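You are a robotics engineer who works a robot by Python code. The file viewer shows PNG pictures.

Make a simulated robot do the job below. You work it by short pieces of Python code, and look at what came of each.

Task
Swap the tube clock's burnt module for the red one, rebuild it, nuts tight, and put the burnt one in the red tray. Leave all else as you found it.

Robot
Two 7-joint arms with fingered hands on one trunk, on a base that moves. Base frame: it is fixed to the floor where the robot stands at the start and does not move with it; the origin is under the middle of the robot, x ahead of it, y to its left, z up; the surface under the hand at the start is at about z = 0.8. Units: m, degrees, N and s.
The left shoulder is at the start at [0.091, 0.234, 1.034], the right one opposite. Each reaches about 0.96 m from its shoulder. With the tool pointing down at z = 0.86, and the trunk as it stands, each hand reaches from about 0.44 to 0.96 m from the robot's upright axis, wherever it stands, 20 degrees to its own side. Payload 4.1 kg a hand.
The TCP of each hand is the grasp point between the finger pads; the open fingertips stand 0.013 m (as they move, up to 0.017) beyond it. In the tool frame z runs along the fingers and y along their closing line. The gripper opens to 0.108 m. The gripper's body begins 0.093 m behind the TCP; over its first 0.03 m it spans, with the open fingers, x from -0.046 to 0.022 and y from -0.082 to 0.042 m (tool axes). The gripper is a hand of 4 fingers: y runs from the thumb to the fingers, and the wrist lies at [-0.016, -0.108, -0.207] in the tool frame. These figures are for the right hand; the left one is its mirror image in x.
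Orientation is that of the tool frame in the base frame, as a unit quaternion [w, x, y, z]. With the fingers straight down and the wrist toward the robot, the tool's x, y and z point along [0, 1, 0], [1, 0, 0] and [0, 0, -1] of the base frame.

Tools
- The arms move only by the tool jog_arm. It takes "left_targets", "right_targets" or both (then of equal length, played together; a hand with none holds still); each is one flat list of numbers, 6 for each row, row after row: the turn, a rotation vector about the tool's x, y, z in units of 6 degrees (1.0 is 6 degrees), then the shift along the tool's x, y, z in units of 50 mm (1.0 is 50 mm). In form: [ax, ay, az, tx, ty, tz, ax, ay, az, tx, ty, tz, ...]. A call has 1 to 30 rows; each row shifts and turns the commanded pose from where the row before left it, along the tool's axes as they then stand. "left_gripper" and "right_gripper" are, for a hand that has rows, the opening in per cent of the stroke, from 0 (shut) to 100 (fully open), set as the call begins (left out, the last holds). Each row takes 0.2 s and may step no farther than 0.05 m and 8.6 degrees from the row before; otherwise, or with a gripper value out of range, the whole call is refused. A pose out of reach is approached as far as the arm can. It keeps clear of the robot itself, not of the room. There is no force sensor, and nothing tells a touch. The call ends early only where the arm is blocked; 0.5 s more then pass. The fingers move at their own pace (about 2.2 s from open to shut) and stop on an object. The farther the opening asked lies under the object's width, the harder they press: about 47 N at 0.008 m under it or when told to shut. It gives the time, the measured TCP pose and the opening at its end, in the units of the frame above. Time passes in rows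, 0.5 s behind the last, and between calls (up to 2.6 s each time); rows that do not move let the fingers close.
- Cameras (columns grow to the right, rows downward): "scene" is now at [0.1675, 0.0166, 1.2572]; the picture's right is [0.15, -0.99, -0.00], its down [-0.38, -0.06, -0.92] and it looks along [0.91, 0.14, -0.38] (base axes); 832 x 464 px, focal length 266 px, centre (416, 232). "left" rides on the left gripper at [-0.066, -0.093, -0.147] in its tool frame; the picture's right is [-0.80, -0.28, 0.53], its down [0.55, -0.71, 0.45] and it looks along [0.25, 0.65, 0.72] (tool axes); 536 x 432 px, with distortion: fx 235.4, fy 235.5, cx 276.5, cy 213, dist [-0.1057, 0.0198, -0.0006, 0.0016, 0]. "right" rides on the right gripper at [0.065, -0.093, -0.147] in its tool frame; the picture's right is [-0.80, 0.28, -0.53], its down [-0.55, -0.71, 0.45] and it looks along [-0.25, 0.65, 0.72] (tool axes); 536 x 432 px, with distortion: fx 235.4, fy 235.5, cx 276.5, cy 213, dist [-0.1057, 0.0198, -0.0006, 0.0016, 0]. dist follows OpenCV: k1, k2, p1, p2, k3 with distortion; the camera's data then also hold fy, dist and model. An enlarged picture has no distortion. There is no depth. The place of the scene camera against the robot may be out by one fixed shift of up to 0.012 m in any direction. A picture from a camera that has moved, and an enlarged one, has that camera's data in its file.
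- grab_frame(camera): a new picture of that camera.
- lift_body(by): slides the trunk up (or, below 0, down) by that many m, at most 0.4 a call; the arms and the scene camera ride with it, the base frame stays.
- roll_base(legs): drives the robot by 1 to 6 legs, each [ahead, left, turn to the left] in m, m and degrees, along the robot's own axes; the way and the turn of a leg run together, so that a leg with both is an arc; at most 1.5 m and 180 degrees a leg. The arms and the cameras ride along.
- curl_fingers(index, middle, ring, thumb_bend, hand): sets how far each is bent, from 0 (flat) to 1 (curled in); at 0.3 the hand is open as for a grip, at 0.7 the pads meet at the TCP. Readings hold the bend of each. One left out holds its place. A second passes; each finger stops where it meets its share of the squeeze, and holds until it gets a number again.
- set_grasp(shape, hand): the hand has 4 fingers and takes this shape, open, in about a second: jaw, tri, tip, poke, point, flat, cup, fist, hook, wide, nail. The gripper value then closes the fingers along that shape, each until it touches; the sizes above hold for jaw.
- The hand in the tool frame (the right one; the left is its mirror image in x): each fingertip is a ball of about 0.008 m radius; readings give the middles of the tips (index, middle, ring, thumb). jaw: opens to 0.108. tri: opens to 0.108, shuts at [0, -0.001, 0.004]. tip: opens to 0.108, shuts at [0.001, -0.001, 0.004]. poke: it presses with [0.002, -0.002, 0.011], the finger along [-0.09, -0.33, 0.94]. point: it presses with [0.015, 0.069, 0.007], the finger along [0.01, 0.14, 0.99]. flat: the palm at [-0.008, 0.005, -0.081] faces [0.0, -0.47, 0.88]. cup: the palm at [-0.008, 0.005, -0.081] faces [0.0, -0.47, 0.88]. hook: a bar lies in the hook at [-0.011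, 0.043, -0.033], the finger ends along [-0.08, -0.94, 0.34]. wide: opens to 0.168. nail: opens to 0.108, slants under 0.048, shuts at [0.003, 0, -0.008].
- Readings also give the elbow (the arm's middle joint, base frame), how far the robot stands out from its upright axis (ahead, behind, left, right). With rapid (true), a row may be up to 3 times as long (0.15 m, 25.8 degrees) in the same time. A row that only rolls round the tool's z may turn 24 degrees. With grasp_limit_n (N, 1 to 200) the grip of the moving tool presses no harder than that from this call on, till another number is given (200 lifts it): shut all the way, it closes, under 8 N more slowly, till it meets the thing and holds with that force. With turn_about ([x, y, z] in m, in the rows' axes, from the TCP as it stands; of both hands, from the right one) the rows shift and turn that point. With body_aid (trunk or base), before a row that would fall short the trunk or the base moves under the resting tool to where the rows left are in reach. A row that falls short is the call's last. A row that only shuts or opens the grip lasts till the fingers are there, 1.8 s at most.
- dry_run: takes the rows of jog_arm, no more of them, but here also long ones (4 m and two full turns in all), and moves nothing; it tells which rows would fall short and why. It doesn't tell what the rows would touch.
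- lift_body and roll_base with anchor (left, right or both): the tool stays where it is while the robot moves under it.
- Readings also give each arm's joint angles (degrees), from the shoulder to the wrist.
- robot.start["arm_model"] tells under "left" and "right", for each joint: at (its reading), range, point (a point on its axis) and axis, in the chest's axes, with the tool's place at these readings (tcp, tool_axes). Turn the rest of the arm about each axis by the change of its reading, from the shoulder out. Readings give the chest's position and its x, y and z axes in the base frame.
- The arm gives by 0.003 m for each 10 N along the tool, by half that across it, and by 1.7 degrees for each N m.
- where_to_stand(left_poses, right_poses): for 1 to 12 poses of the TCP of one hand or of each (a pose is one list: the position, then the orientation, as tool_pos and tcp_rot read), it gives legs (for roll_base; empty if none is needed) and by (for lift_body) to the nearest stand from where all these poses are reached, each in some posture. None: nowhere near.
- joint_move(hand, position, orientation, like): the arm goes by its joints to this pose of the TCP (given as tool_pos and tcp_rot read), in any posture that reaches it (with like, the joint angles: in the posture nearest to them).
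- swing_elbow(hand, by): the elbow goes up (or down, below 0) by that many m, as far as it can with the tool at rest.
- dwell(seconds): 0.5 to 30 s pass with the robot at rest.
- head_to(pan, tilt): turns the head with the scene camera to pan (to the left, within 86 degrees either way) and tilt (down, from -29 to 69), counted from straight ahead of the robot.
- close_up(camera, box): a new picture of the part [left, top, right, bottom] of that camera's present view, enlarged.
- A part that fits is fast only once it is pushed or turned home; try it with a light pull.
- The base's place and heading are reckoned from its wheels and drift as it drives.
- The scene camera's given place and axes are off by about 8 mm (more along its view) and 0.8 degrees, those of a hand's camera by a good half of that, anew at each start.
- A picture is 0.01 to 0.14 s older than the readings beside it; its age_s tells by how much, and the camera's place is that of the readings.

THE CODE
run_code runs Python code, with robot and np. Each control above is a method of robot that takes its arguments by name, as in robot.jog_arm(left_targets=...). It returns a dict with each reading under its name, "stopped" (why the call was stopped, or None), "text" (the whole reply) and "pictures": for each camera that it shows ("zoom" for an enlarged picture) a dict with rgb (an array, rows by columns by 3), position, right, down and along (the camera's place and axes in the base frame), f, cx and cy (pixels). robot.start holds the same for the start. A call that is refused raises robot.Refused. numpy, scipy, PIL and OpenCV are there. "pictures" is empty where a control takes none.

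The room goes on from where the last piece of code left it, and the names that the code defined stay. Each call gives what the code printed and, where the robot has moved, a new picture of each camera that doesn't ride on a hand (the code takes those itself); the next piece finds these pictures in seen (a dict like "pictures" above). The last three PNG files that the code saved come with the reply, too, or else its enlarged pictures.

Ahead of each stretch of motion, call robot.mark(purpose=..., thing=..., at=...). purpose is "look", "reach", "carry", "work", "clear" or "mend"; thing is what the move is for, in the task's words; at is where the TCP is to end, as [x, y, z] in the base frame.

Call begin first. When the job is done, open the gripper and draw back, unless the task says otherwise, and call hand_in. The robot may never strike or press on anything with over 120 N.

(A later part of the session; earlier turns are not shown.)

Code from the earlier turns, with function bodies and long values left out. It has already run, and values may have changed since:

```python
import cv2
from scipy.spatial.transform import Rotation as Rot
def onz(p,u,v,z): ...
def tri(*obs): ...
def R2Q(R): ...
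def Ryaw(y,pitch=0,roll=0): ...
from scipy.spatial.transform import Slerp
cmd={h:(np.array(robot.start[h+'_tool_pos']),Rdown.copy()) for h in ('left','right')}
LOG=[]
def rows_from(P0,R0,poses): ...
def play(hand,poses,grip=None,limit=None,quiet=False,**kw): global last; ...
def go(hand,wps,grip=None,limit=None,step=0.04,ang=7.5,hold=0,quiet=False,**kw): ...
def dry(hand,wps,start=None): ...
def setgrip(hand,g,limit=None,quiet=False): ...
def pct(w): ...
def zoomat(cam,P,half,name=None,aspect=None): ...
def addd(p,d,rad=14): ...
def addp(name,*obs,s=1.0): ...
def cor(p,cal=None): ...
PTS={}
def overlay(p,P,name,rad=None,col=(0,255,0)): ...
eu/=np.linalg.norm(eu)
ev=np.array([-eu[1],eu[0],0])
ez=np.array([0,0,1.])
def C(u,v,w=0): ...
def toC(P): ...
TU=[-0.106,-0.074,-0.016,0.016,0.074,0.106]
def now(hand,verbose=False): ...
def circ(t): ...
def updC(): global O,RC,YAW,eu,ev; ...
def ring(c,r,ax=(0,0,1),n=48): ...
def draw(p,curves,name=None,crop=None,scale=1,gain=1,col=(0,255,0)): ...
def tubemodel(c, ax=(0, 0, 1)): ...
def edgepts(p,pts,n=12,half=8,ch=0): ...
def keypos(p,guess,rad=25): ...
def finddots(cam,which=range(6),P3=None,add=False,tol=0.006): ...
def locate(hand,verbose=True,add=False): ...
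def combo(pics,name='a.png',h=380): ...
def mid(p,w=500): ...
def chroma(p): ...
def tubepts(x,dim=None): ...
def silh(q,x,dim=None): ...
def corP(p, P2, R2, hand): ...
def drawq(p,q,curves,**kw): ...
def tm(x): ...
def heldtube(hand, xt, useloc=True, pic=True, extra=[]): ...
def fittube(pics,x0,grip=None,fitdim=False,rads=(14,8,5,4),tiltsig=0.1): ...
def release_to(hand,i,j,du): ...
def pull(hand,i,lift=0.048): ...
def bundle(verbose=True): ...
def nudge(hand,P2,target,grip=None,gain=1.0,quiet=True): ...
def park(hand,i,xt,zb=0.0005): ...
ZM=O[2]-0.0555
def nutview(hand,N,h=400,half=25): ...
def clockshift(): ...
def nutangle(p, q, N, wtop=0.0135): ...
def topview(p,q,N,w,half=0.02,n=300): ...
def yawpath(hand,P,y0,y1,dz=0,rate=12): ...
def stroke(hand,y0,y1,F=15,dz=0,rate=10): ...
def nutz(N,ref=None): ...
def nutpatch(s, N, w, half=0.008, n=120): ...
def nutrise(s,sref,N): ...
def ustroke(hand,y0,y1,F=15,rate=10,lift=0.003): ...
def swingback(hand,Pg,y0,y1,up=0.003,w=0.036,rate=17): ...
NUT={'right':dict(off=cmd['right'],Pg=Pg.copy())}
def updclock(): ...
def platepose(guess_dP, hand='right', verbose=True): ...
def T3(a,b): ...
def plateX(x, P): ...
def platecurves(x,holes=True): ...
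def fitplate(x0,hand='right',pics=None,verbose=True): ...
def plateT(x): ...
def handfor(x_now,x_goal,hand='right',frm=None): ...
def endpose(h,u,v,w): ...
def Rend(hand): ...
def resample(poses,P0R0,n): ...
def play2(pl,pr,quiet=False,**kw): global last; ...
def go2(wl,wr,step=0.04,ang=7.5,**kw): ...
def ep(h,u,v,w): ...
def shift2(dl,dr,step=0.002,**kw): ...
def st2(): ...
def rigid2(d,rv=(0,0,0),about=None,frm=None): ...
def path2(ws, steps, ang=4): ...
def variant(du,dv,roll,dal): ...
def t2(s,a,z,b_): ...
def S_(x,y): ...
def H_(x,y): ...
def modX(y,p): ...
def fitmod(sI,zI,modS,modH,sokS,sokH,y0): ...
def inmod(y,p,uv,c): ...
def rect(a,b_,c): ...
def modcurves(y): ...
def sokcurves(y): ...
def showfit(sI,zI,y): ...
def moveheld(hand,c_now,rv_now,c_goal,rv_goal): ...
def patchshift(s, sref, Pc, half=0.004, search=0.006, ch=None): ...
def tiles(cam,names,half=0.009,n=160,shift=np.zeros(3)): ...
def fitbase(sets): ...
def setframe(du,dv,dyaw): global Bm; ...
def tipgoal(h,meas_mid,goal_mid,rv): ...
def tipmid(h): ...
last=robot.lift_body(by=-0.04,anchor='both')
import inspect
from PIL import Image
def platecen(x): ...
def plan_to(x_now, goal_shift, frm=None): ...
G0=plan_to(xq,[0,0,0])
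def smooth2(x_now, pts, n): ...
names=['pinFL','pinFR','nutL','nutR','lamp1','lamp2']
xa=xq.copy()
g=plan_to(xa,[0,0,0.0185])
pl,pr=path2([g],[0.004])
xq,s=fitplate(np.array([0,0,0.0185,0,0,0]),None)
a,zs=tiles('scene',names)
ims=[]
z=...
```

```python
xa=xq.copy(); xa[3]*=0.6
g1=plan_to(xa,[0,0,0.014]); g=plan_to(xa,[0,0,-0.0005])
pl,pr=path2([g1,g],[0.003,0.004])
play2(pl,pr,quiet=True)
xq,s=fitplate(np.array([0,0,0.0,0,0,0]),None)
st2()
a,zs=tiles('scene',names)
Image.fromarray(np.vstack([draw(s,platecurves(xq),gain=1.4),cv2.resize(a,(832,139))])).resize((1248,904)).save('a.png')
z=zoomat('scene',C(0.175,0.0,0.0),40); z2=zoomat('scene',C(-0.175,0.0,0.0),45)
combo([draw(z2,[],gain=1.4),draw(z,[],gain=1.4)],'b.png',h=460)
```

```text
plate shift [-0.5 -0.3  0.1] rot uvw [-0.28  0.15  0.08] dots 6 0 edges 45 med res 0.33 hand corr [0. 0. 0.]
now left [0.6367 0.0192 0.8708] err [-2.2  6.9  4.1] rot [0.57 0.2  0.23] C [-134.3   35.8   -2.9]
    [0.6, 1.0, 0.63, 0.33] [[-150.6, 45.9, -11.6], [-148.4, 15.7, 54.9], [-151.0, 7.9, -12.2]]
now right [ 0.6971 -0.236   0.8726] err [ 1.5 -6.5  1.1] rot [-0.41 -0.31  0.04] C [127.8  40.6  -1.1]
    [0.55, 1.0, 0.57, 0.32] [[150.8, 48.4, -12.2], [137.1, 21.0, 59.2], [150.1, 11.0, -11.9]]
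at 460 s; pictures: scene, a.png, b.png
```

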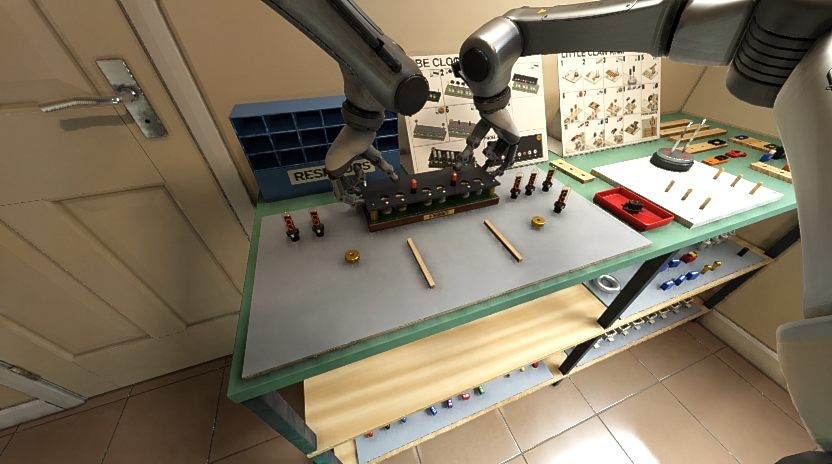

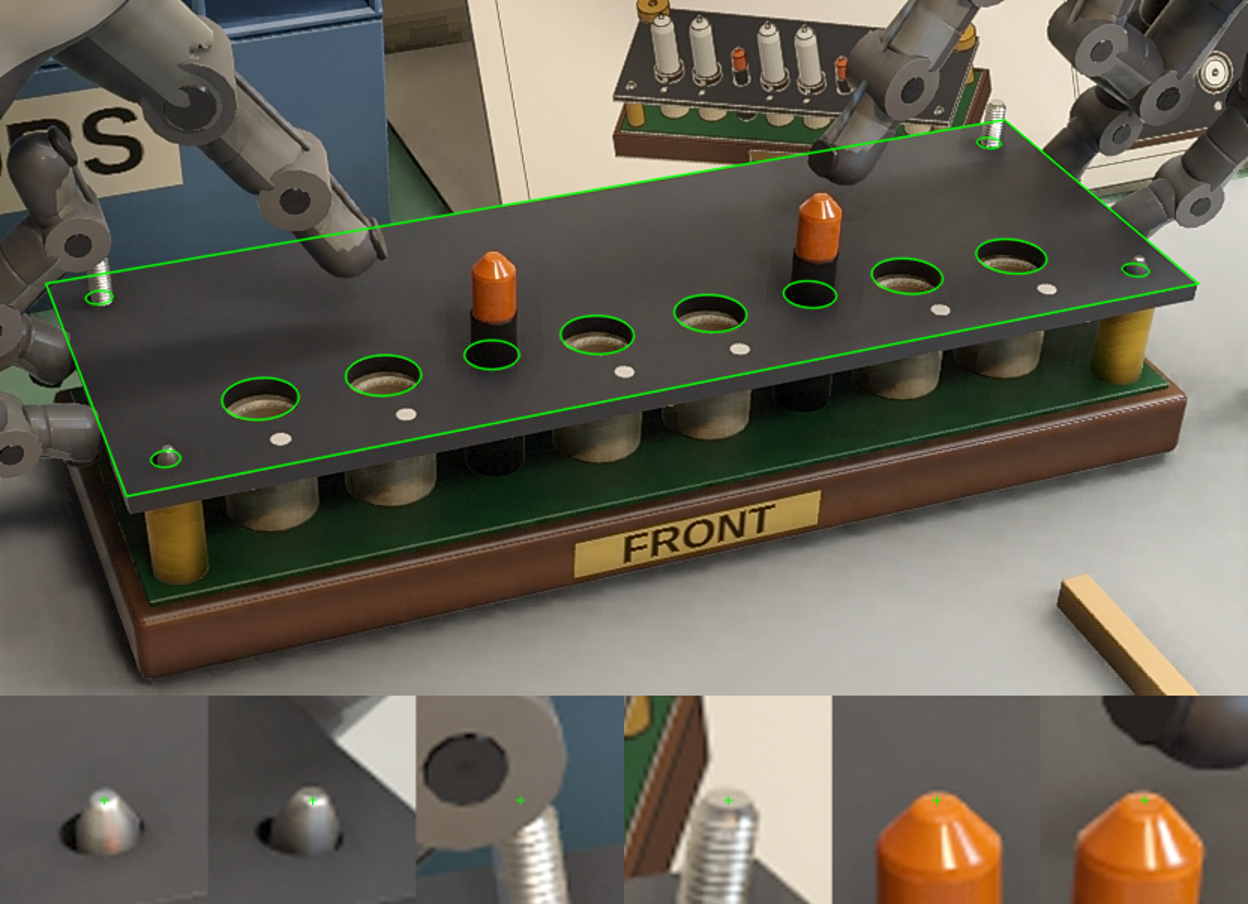

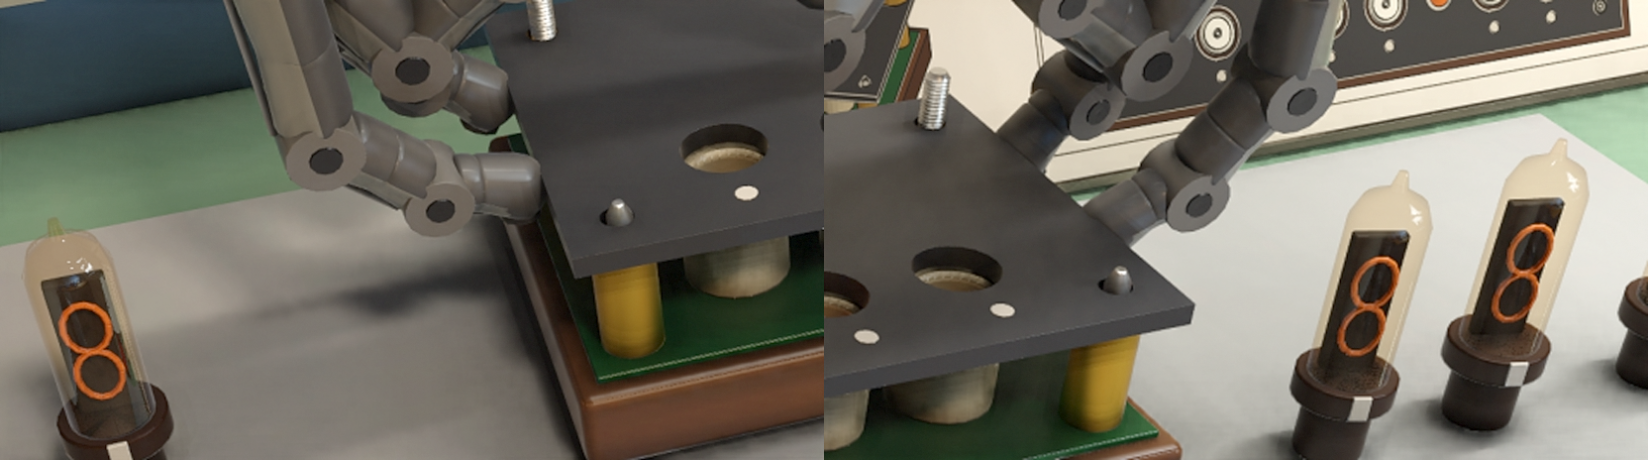

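```python
robot.mark(purpose='clear',thing='cover plate',at=[float(a) for a in cmd['right'][0]+0.017*eu+0.055*ez])
L0,R0=cmd['left'],cmd['right']
go2([(L0[0]-0.008*eu-0.0007*ez,L0[1]),(L0[0]-0.018*eu-0.0007*ez,L0[1])],[(R0[0]+0.008*eu-0.0007*ez,R0[1]),(R0[0]+0.017*eu+0.002*ev-0.0007*ez,R0[1])],step=0.004,quiet=True)
st2()
xq,s=fitplate(np.array([0,0,0.0,0,0,0]),None)
z=zoomat('scene',C(0.175,0.0,0.0),40); z2=zoomat('scene',C(-0.175,0.0,0.0),45)
combo([draw(z2,[],gain=1.4),draw(z,[],gain=1.4)],'b.png',h=460)
import types
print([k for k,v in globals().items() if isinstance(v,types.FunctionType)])
print(NUT)
```

```text
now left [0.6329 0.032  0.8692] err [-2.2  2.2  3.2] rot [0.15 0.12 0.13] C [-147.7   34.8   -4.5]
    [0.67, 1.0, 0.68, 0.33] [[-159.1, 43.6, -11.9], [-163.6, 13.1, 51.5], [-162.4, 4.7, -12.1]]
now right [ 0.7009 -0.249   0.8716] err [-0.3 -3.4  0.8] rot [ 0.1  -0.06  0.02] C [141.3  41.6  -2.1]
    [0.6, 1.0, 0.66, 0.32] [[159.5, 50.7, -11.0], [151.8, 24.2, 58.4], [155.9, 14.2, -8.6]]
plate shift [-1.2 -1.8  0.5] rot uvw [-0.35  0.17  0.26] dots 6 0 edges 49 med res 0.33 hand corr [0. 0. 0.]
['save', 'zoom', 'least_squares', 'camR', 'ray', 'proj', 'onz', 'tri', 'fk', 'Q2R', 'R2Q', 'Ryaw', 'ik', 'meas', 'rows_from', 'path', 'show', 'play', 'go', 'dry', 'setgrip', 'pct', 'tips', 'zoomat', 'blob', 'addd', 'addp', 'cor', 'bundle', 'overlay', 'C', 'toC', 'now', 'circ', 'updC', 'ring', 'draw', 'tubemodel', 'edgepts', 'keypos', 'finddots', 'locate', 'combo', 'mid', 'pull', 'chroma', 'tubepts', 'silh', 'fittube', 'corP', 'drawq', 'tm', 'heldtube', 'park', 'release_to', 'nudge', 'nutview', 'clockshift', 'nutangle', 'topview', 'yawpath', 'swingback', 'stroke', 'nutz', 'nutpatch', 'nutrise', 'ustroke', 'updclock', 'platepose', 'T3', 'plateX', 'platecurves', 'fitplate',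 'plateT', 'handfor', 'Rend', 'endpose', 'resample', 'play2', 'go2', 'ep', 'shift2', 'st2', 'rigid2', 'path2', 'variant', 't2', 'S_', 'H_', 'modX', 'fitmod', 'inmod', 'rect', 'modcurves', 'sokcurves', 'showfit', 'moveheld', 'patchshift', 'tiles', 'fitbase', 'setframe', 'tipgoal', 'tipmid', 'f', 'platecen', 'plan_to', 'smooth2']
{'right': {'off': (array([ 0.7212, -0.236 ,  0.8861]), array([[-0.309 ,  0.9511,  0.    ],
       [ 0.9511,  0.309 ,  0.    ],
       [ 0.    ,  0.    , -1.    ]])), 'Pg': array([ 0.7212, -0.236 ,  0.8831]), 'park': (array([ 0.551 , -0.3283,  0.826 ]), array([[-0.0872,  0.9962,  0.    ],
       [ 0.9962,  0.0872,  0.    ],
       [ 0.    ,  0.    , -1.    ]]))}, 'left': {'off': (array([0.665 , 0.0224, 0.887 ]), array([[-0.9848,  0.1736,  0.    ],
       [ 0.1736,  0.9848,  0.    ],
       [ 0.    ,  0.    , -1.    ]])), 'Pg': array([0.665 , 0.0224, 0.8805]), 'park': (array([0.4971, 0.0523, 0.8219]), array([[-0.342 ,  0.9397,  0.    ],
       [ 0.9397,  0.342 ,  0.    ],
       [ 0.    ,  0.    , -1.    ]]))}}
at 461 s; pictures: scene, b.png
```

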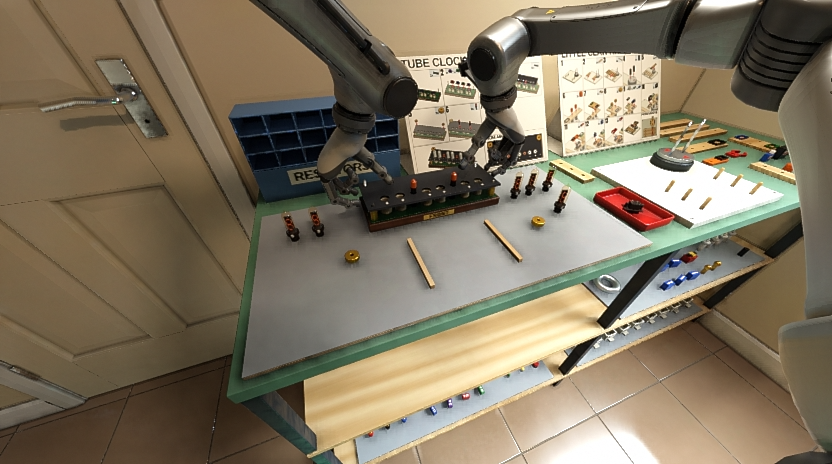

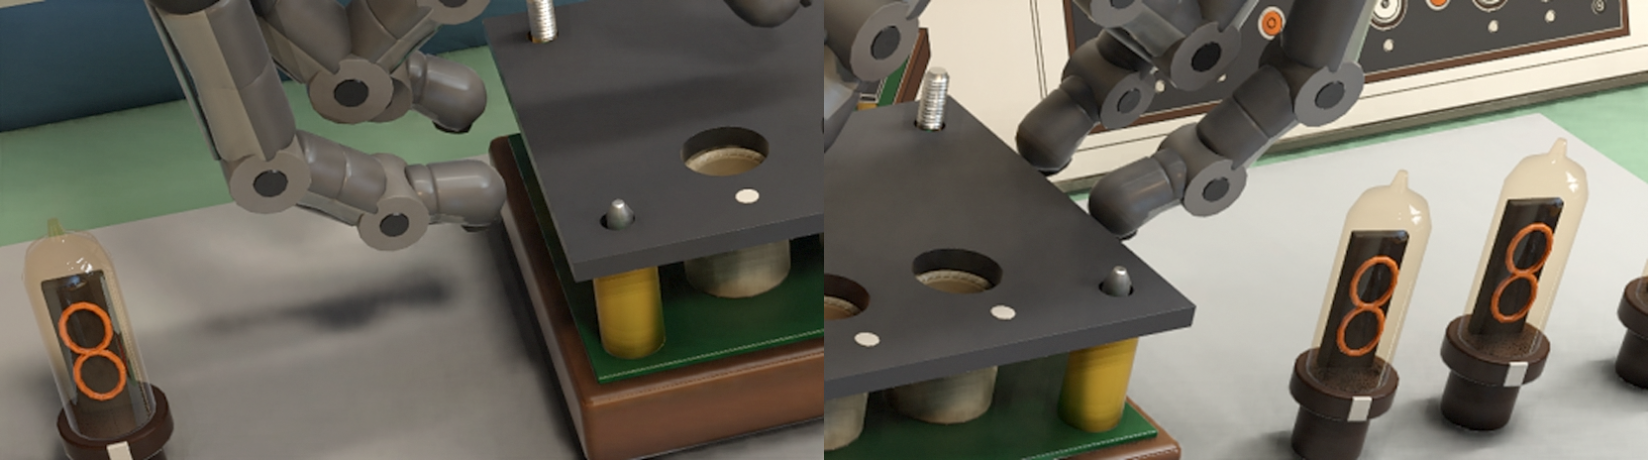

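```python
c0=np.array(last['chest position'])
r=robot.lift_body(by=0.055); last=r
dz=r['chest position'][2]-c0[2]; print(dz,r['stopped'])
for h in ('left','right'): cmd[h]=(cmd[h][0]+[0,0,0.055],cmd[h][1])
st2()
xq,s=fitplate(np.array([0,0,0.0,0,0,0]),None)
clockshift()
a,zs=tiles('scene',names)
Image.fromarray(np.vstack([draw(s,platecurves(xq),gain=1.4),cv2.resize(a,(832,139))])).resize((1248,904)).save('a.png')
```

```text
0.055300000000000016 None
now left [0.6324 0.0327 0.9243] err [-2.7  2.9  3.3] rot [0.28 0.06 0.16] C [-148.5   34.4   50.6]
    [0.67, 1.0, 0.68, 0.33] [[-158.5, 44.7, 43.2], [-162.8, 14.1, 106.6], [-161.9, 5.8, 43.1]]
now right [ 0.7015 -0.2493  0.9256] err [ 0.3 -3.7 -0.1] rot [ 0.01 -0.07  0.1 ] C [141.8  42.1  52. ]
    [0.6, 1.0, 0.66, 0.32] [[159.6, 49.8, 42.8], [152.0, 23.4, 112.2], [154.6, 13.1, 45.6]]
plate shift [-0.9 -1.5  0.3] rot uvw [-0.32  0.18  0.18] dots 6 0 edges 59 med res 0.3 hand corr [0. 0. 0.]
clock dots shift uv [(0, [-0.4, -0.7]), (1, [-0.4, -0.7]), (2, [-0.4, -0.8]), (3, [-0.5, -0.8]), (4, [-0.5, -0.9]), (5, [-0.5, -0.8])]
at 463 s; pictures: scene, a.png
```

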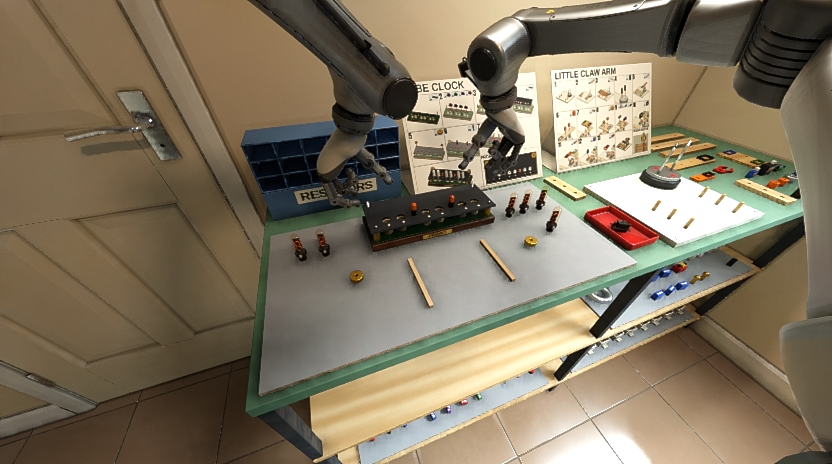

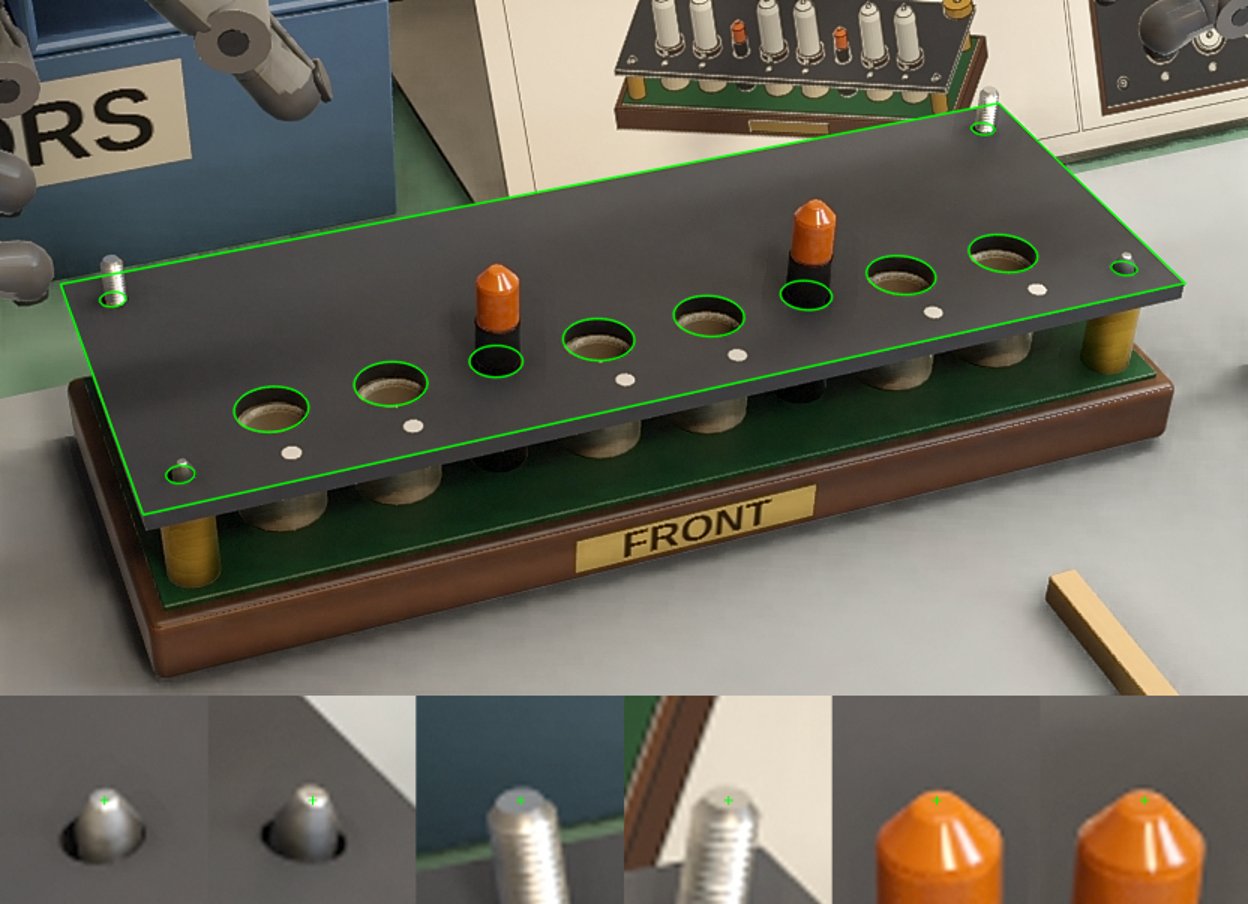

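```python
ds,e=clockshift(); DOTOFF=e.mean(0)/1000
for i in range(6): PTS['dot%d'%i]=C(TU[i]+DOTOFF[0],-0.019+DOTOFF[1],0)
ims=[]
for h in ('left','right'):
    N=NUT[h]['park'][0].copy(); N[2]=ZM
    z=zoomat('scene',N+[0,0,0.008],18); NUT[h]['z0']=z
    ims.append(draw(z,[ring(N+[0,0,0.0137],0.013),ring(N+[0,0,0.0137],0.003),ring(N,0.006)],gain=1.2))
Image.fromarray(np.hstack(ims)).save('a.png')
for yl in (20,50,70):
    print(yl,dry('left',[(NUT['left']['park'][0]+[0,0,0.05],Ryaw(yl)),(NUT['left']['park'][0],Ryaw(yl)),(NUT['left']['park'][0]+[0,0,0.09],Ryaw(yl)),(C(-0.1338,0.0618,0.03),Ryaw(80)),(C(-0.1338,0.0618,0.007),Ryaw(80)),(C(-0.1338,0.0618,0.007),Ryaw(-10)),(C(-0.1338,0.0618,0.007),Ryaw(-100))])[:300])
print(dry('right',[(NUT['right']['park'][0]+[0,0,0.05],Ryaw(5)),(NUT['right']['park'][0],Ryaw(5)),(NUT['right']['park'][0]+[0,0,0.09],Ryaw(5)),(C(0.1338,0.0618,0.03),Ryaw(18)),(C(0.1338,0.0618,0.007),Ryaw(18)),(C(0.1338,0.0618,0.007),Ryaw(-120))])[:300])
```

```text
clock dots shift uv [(0, [-0.4, -0.7]), (1, [-0.4, -0.7]), (2, [-0.4, -0.8]), (3, [-0.5, -0.8]), (4, [-0.5, -0.9]), (5, [-0.5, -0.8])]
20 every row is in reach
left fingertips at the last pose, as now bent (base frame): [[0.647, 0.014, 0.881], [0.671, 0.032, 0.946], [0.685, 0.007, 0.887], [0.676, 0.085, 0.882]]
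50 every row is in reach
left fingertips at the last pose, as now bent (base frame): [[0.647, 0.014, 0.881], [0.671, 0.032, 0.946], [0.685, 0.007, 0.887], [0.676, 0.085, 0.881]]
70 every row is in reach
left fingertips at the last pose, as now bent (base frame): [[0.647, 0.014, 0.88], [0.671, 0.032, 0.945], [0.685, 0.007, 0.886], [0.676, 0.085, 0.881]]
every row is in reach
right fingertips at the last pose, as now bent (base frame): [[0.715, -0.263, 0.878], [0.712, -0.227, 0.944], [0.687, -0.238, 0.883], [0.742, -0.183, 0.88]]
at 463 s; pictures: scene, a.png
```

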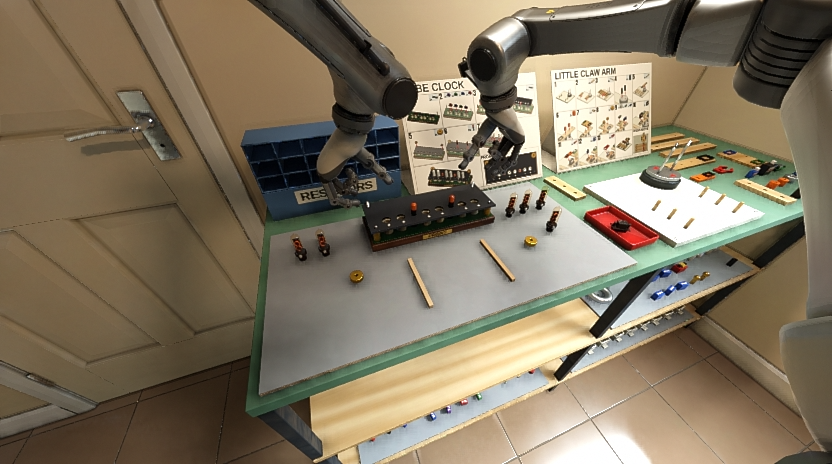

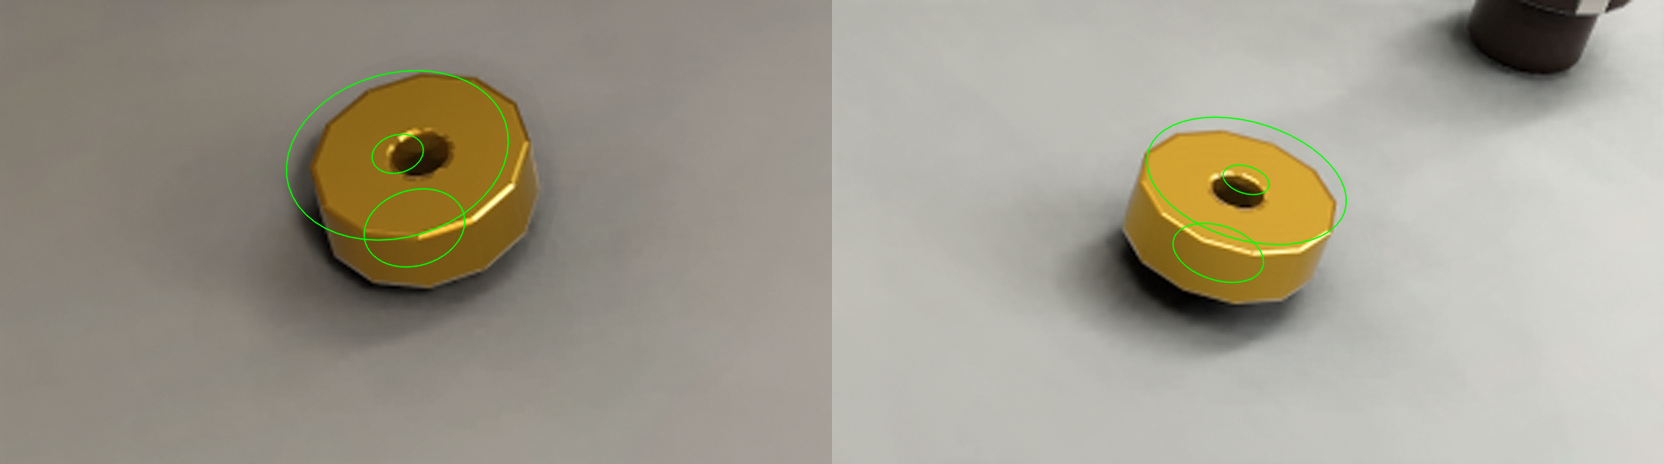

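```python
NUT['left']['c']=onz(cor(NUT['left']['z0']),421,152,ZM+0.0137); NUT['right']['c']=onz(cor(NUT['right']['z0']),406,189,ZM+0.0137)
for h in ('left','right'): print(h,NUT[h]['c'],np.round(toC(NUT[h]['c'])*1000,1),NUT[h]['park'][0])
def bez(P0,R0,ctrl,R1,n,rs=(0,1)):
    from math import comb
    pts=np.array([P0]+list(ctrl),float); ts=np.linspace(0,1,400); N=len(pts)-1
    B=sum(comb(N,k)*(ts**k*(1-ts)**(N-k))[:,None]*pts[k] for k in range(N+1))
    L=np.r_[0,np.cumsum(np.linalg.norm(np.diff(B,axis=0),axis=1))]; L/=L[-1]
    w=np.ones(n); w[:2]=[0.4,0.8]; w[-3:]=[0.85,0.6,0.3]; s=np.cumsum(w)/w.sum(); sl=Slerp([0,1],Rot.from_matrix([R0,R1]))
    return [(np.array([np.interp(k,L,B[:,j]) for j in range(3)]),sl(np.clip((k-rs[0])/(rs[1]-rs[0]),0,1)).as_matrix()) for k in s]
BIAS={'left':np.array([-0.0015,0.0015,0.0033]),'right':np.array([-0.0005,-0.002,0.0007])}
YN={'left':50,'right':5}
PP={}
for h in ('left','right'):
    H=NUT[h]['c']*[1,1,0]+[0,0,ZM+0.036]-BIAS[h]; P0=cmd[h][0]
    PP[h]=bez(*cmd[h],[P0-0.04*ev+0.03*ez,H+[0,0,0.12],H],Ryaw(YN[h]),15,rs=(0,0.9))
    print(h,[np.round(toC(p[0])*1000).astype(int).tolist() for p in PP[h]])
print(robot.dry_run(left_targets=rows_from(*cmd['left'],PP['left']),right_targets=rows_from(*cmd['right'],PP['right']))['text'][:100])
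robot.mark(purpose='reach',thing='nuts',at=[float(a) for a in PP['right'][-1][0]])
r=robot.set_grasp(shape='tri',hand='left'); r=robot.set_grasp(shape='tri',hand='right'); last=r
print(r['left_bend'],r['right_bend'],r['stopped'])
play2(PP['left'],PP['right'],left_gripper=pct(0.040),right_gripper=pct(0.040))
st2()
ims=[]
for h in ('left','right'):
    N=NUT[h]['c']; z=zoomat(h,N,55); NUT[h]['z1']=z
    ims.append(draw(z,[ring(N,0.0127),ring(N,0.003)],gain=1.2))
Image.fromarray(np.hstack(ims)).save('a.png')
```

```text
left [0.497  0.0495 0.8319] [-193.6  -94.2  -41.8] [0.4971 0.0523 0.8219]
right [ 0.5493 -0.3263  0.8319] [ 184.8 -122.9  -41.8] [ 0.551  -0.3283  0.826 ]
left [[-145, 31, 51], [-147, 20, 57], [-150, 6, 64], [-155, -8, 68], [-160, -23, 70], [-166, -38, 70], [-172, -52, 66], [-178, -64, 59], [-183, -75, 48], [-187, -83, 35], [-189, -88, 20], [-191, -91, 5], [-192, -93, -9], [-192, -93, -18], [-192, -93, -23]]
right [[138, 37, 56], [140, 24, 63], [143, 7, 68], [148, -10, 72], [152, -27, 74], [157, -44, 74], [163, -61, 71], [168, -77, 65], [173, -92, 56], [177, -104, 43], [180, -113, 28], [182, -119, 11], [183, -121, -4], [183, -122, -15], [183, -122, -20]]
every row is in reach
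left fingertips at the last pose, as now bent (base frame): [[0.512, 0.053, 0.
[0.31, 0.3, 0.95, 0.33] [0.31, 0.36, 0.93, 0.32] None
left t 467.9 P [0.4952 0.0507 0.8535] err mm [-3.3  2.7  2.6] rot err [-0.14  0.29  0.12] open 0.0398 stop None
   tips [[-0.009, 0.0282, 0.0031], [0.0104, 0.027, 0.0054], [0.0276, -0.0079, -0.0594], [0.0021, -0.0282, 0.0027]] q [151.4, 15.9, -134.8, 132.1, 104.7, -44.6, 158.9] chest [0.0031, -0.0018, 1.0162]
right t 467.9 P [ 0.5479 -0.3291  0.8538] err mm [-1.9 -4.8  0.3] rot err [ 0.25 -0.07  0.19] open 0.0395 stop None
   tips [[0.0095, 0.0266, 0.0034], [-0.0088, 0.0284, 0.0044], [-0.0264, -0.0066, -0.06], [-0.0018, -0.0287, 0.0036]] q [102.2, 93.1, -104.1, 117.9, -103.2, 46.8, -131.5] chest [0.0031, -0.0018, 1.0162]
now left [0.4961 0.051  0.8546] err [-2.4  3.   3.7] rot [-0.11  0.16  0.15] C [-195.3  -94.8  -19.1]
    [0.55, 0.55, 0.95, 0.55] [[-205.4, -68.0, -23.4], [-220.0, -80.9, -25.7], [-212.2, -118.6, 39.3]]
now right [ 0.5489 -0.3306  0.8554] err [-0.9 -6.3  2. ] rot [ 0.2  -0.08  0.01] C [ 188.8 -124.2  -18.2]
    [0.55, 0.55, 0.95, 0.56] [[181.0, -97.3, -23.2], [199.4, -97.8, -24.3], [212.8, -134.8, 40.0]]
at 468 s; pictures: scene, a.png
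```

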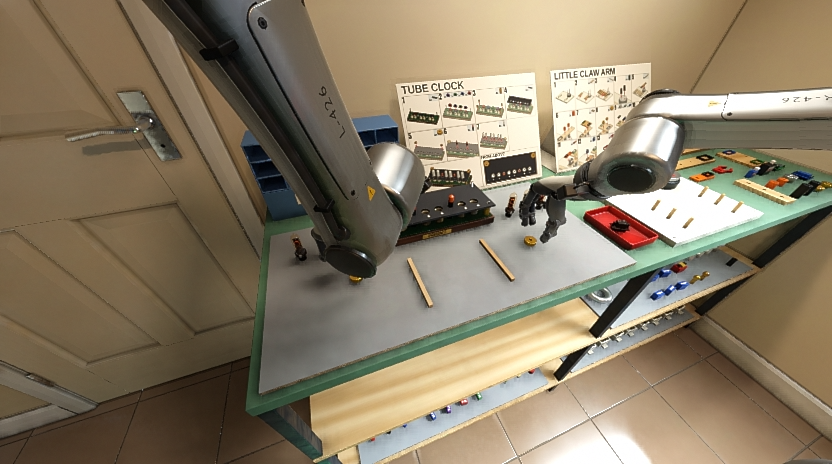

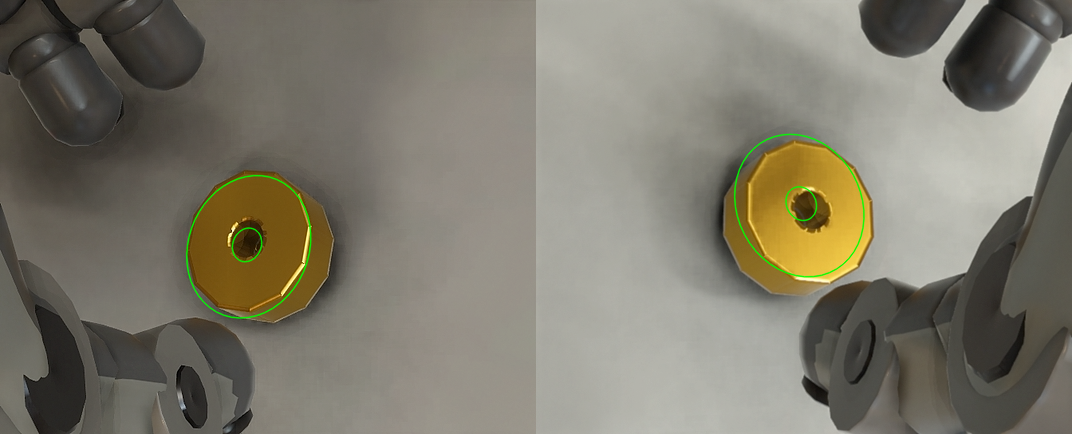

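```python
for h,uv in (('left',(247,240)),('right',(275,209))):
    z=NUT[h]['z1']; q=cor(z); X=onz(q,*uv,ZM+0.0137); P,R=now(h)
    Xt,res=tri((q,*uv),(cor(NUT[h]['z0']),*((421,152) if h=='left' else (406,189))))
    NUT[h]['rel']=X-P
    print(h,'by hand cam',X,'tri',Xt,res,'rel',np.round((X-P)*1000,1),'tool',np.round((X-P)@R*1000,1))
for h in ('left','right'):
    out=[]
    for hh,c,r in LOG:
        if hh==h and r.get(h+'_shape')=='tri':
            cc,rad=circ(r[h+'_fingertips'])
            if 0.0165<rad<0.02: out.append([r['clock'],*np.round(cc*1000,1),round(rad*1000,1),round(np.mean(np.array(r[h+'_fingertips'])[[0,1,3],2])*1000,1),round((c[0][2])*1000,1),round(r[h+'_tool_pos'][2]*1000,1)])
    print(h); print(np.array(out)[::2])
```

```text
left by hand cam [0.4978 0.0499 0.8319] tri [0.4977 0.0499 0.8315] [0.0003, 0.0003] rel [  1.7  -1.1 -22.7] tool [-2.   0.3 22.7]
right by hand cam [ 0.5496 -0.3284  0.8319] tri [ 0.5518 -0.329   0.8289] [0.0006, 0.0006] rel [  0.6   2.2 -23.6] tool [ 2.1  0.8 23.6]
left
[[208.4  -0.2   0.2  18.6   3.5 877.3 880.9]
 [214.6  -0.9  -0.1  18.4   3.1 877.8 881.2]
 [225.1   0.2   0.2  17.2   3.7 878.1 879.7]
 [235.2  -0.2   0.8  17.4   4.5 878.4 880.2]
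 [245.4   0.1  -0.4  17.1   3.5 878.7 879.8]
 [255.    0.5  -0.5  17.7   4.  879.  880.2]
 [265.5  -2.1  -1.1  17.6   3.6 879.3 880. ]
 [275.1  -1.    0.1  17.9   3.5 879.6 880.9]
 [276.7  -1.2   0.1  18.    3.9 881.1 883.1]
 [286.5   1.7  -0.2  17.7   3.8 883.6 883.3]
 [293.2  -1.3  -1.   18.7   3.4 880.5 881.8]
 [298.2  -2.6  -0.4  17.7   3.2 887.  885.7]
 [405.4   0.6   1.   16.7   4.6 857.8 858.7]]
right
[[ 90.3   0.3   0.3  18.1   2.8 880.4 879.7]
 [ 94.3   0.7   0.5  17.5   3.8 880.7 881.5]
 [103.    1.    0.3  18.2   3.6 880.7 879. ]
 [110.9  -1.6  -0.5  18.4   3.8 880.9 882.2]
 [119.8   3.   -0.5  20.    3.5 881.1 880.9]
 [128.5   0.9  -0.5  17.9   3.8 881.3 881.9]
 [137.    0.4  -1.5  18.7   3.4 881.5 882.8]
 [145.7   2.1  -0.6  18.1   3.3 881.7 881.5]
 [154.8   1.   -0.1  17.3   3.2 881.9 883.3]
 [163.6   1.2  -0.   18.3   3.8 882.2 883.1]
 [172.5   1.8   1.1  18.4   3.  882.5 882.7]
 [181.1   1.5   0.6  17.6   3.9 882.8 882.5]
 [189.8   1.   -1.4  18.7   3.5 883.1 882.7]
 [195.6   0.3  -1.6  18.1   3.8 921.1 919.9]
 [370.9  -0.9   0.9  19.1   3.7 885.1 887.3]]
at 468 s; pictures: none, as the robot has not moved
```

```python
h='left'
P,R=cmd[h]; T=P+[0.0017,-0.0011,0.825-0.854]
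robot.mark(purpose='reach',thing='left nut',at=[float(a) for a in T])
go(h,[(T*[1,1,0]+[0,0,P[2]-0.012],R),(T,R)],step=0.009,quiet=True)
now(h,1)
r=setgrip(h,0,limit=15,quiet=True); c=circ(r[h+'_fingertips']); print(np.round(c[0]*1000,1),round(c[1]*1000,1),r[h+'_fingertips'],r[h+'_tool_pos'])
z=zoomat(h,NUT[h]['c'],55); s=zoomat('scene',NUT[h]['c'],30)
combo([draw(z,[],gain=1.3),draw(s,[],gain=1.4)],h=430)
```

```text
now left [0.4992 0.0482 0.8248] err [-1.1  1.3  2.9] rot [-0.13  0.19  0.24] C [-191.9  -92.5  -48.9]
[ 0.5 -0.8] 17.8 [[-0.0101, 0.0136, 0.0035], [0.0092, 0.0148, 0.0048], [0.0264, -0.0083, -0.064], [0.0012, -0.0186, 0.0027]] [0.4975, 0.0486, 0.8242]
at 471 s; pictures: scene, a.png
```

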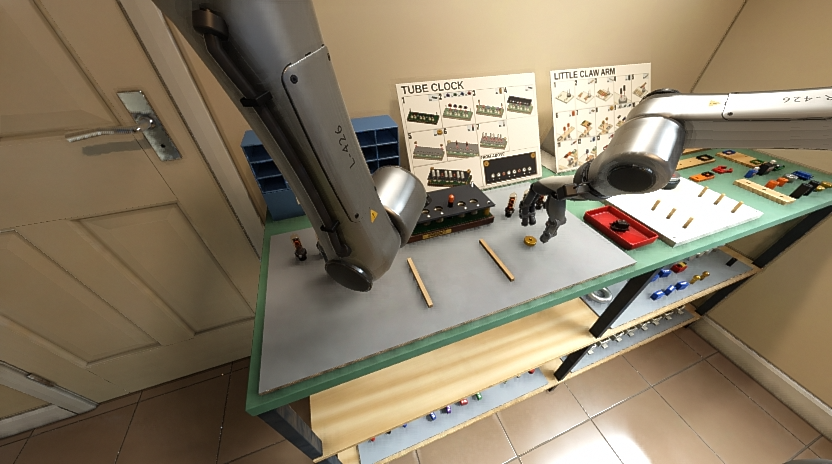

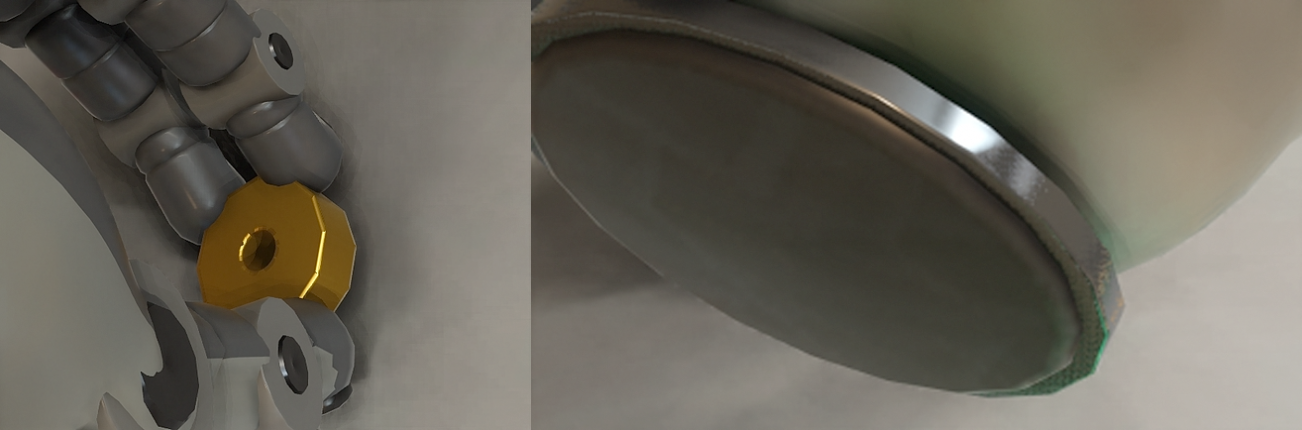

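```python
h='left'; NL=C(-0.1338,0.0618,0); NR=C(0.1338,0.0618,0)
P0=cmd[h][0]; H=NL+[0,0,0.026]-BIAS[h]
ps=bez(*cmd[h],[P0+[0,0,0.11],H+[0,0,0.045]-0.03*ev,H],Ryaw(80),14,rs=(0.15,0.9))
print([np.round(toC(p[0])*1000).astype(int).tolist() for p in ps])
robot.mark(purpose='carry',thing='left nut',at=[float(a) for a in NL+[0,0,0.011]])
r=play(h,ps); c=circ(r[h+'_fingertips']); print(np.round(c[0]*1000,1),round(c[1]*1000,1))
P2,R2=locate(h)
z=zoomat(h,NL+[0,0,0.022],55); s=zoomat('scene',NL+[0,0,0.02],25)
ax=[np.array([NL,NL+[0,0,0.04]]),NL+[0,0,0.0125]]
Image.fromarray(np.hstack([np.pad(drawq(z,corP(z,P2,R2,h),ax,gain=1.4),((0,32),(0,0),(0,0)))[:464],draw(s,ax,gain=1.5)])).save('a.png')
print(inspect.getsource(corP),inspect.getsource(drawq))
```

```text
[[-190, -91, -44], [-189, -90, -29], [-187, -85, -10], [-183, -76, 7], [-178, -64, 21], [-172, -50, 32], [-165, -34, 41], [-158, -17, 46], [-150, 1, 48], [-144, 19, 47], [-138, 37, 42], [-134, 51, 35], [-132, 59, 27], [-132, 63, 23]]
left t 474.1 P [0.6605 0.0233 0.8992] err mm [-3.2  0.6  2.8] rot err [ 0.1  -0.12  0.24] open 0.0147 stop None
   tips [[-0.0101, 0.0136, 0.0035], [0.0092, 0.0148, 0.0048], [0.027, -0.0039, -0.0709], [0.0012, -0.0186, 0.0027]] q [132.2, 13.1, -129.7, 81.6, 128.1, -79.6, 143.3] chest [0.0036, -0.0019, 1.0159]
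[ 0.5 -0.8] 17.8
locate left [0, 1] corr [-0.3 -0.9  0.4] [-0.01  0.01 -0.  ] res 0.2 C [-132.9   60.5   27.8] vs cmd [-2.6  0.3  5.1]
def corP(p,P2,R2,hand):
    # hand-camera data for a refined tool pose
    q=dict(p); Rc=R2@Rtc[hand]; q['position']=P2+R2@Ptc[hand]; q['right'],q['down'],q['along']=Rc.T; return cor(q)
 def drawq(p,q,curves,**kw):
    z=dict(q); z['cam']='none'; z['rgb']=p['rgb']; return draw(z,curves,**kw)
at 474 s; pictures: scene, a.png
```

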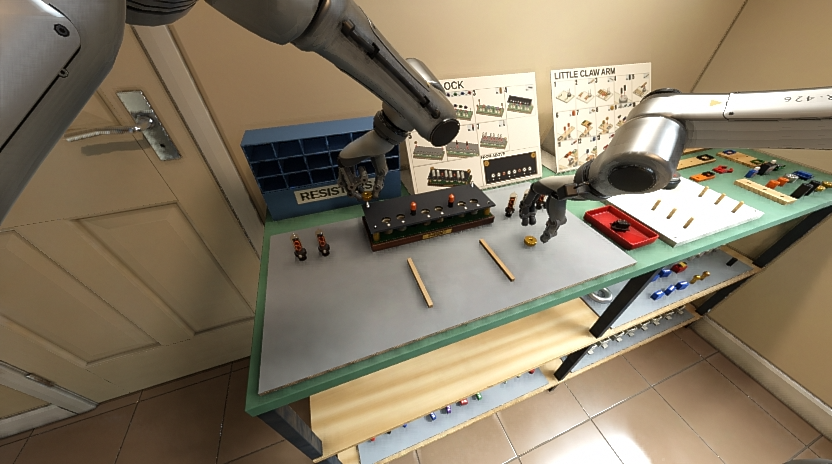

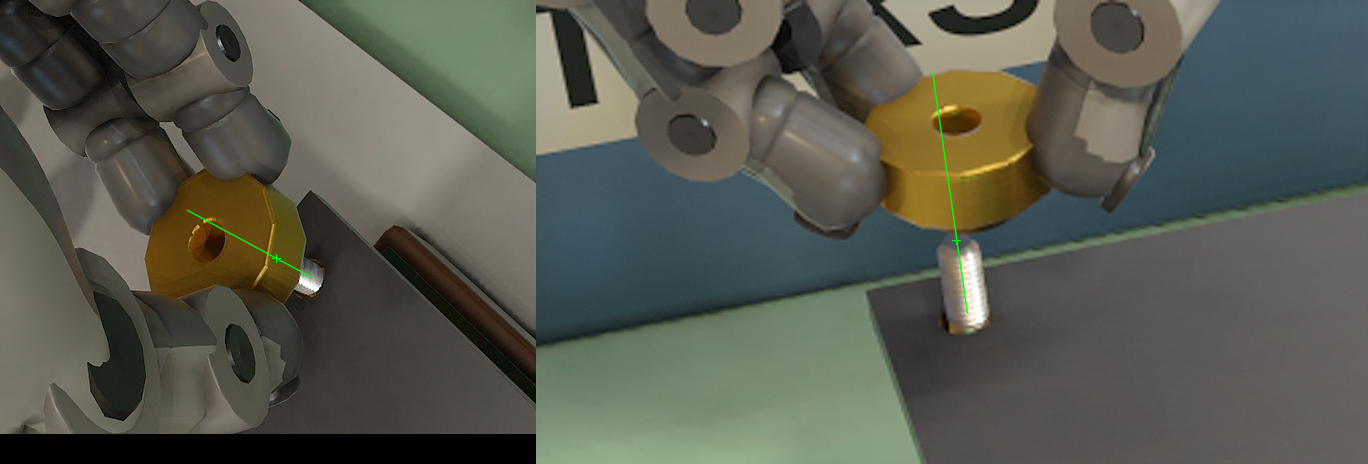

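```python
qa=corP(z,P2,R2,h); qs=cor(s)
X,res=tri((qa,207,241),(qs,420,120)); print(np.round(toC(X)*1000,1),res,'tool',np.round((X-P2)@R2*1000,1))
def nutcurves(X,ax=(0,0,1),ph=0):
    ax=np.array(ax,float); ax/=np.linalg.norm(ax)
    return [ring(X,0.0036,ax),ring(X-0.0005*ax,0.0127,ax),ring(X-0.0097*ax,0.0127,ax),ring(X-0.0137*ax,0.005,ax)]
Image.fromarray(np.hstack([drawq(z,qa,nutcurves(X),gain=1.4,crop=(100,130,350,362),scale=3),draw(s,nutcurves(X),gain=1.5,crop=(270,30,580,262),scale=3)])).save('a.png')
```

```text
[-131.9   59.4   33.4] [0.0, 0.0] tool [ 0.6 -1.3 -5.6]
at 474 s; pictures: a.png
```

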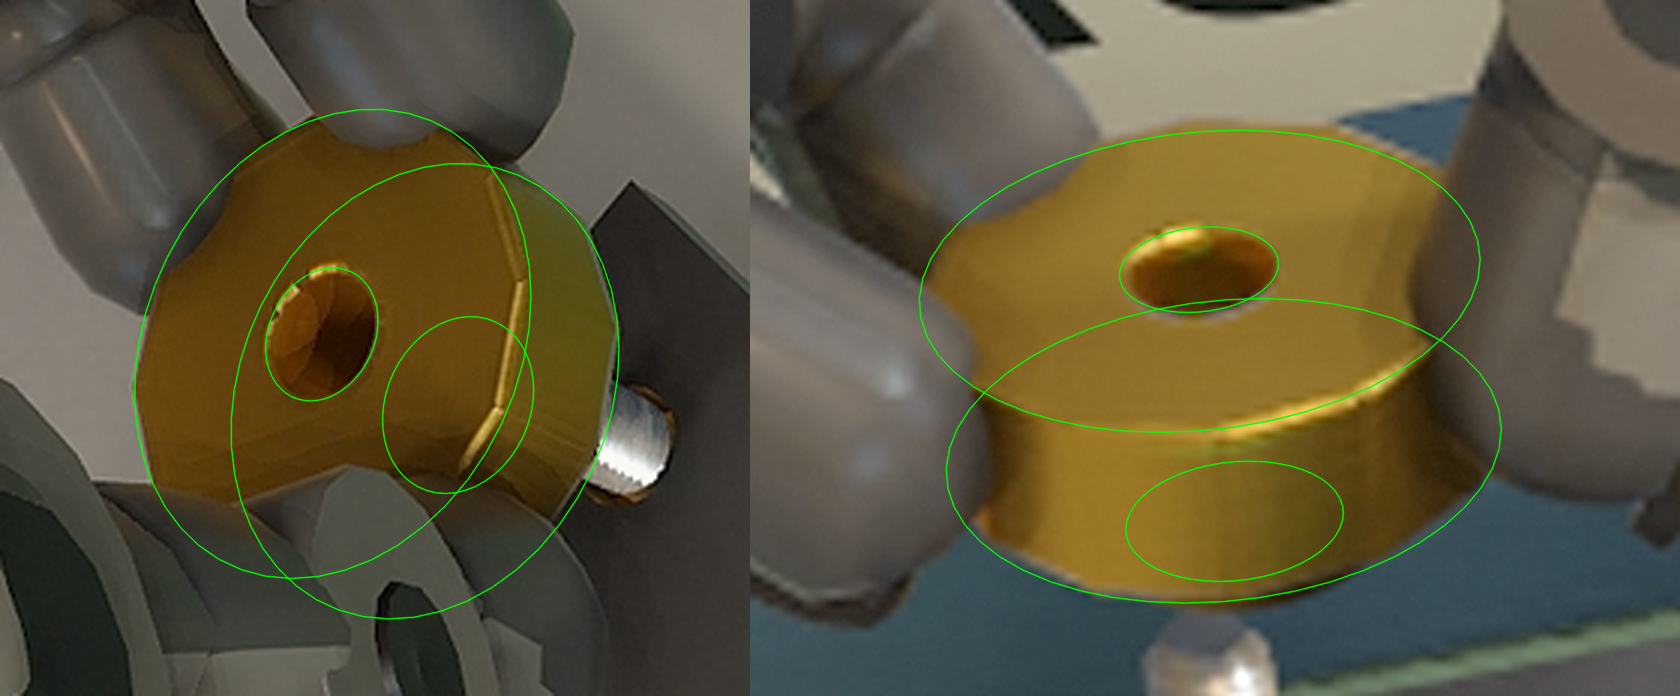

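```python
def dC(du,dv,dw): return (du*eu+dv*ev+dw*ez)/1000
P,R=cmd[h]
go(h,[(P+dC(-1.9,2.1,-6.0),R)],step=0.003,quiet=True)
def nutlook(h,N,w=0.022):
    P2,R2=locate(h); X=P2+R2@NUT[h]['xt']
    z=zoomat(h,X-[0,0,0.005],50); s=zoomat('scene',X-[0,0,0.008],20); qa=corP(z,P2,R2,h)
    ax=[np.array([N,N+[0,0,0.04]]),N+[0,0,0.0125]]+nutcurves(X)[:2]
    combo([drawq(z,qa,ax,gain=1.4),draw(s,ax,gain=1.5)],h=464); print('bore top predicted',np.round(toC(X)*1000,1))
    return z,qa,s,cor(s),P2,R2
NUT[h]['xt']=(X-P2)@R2
z,qa,s,qs,P2,R2=nutlook(h,NL)
```

```text
locate left [0, 1] corr [-1.  -1.1  1.3] [-0.01  0.02  0.  ] res 0.3 C [-135.5   63.5   20.9] vs cmd [-1.9  1.2  4.2]
bore top predicted [-134.6   62.4   26.5]
at 475 s; pictures: scene, a.png
```

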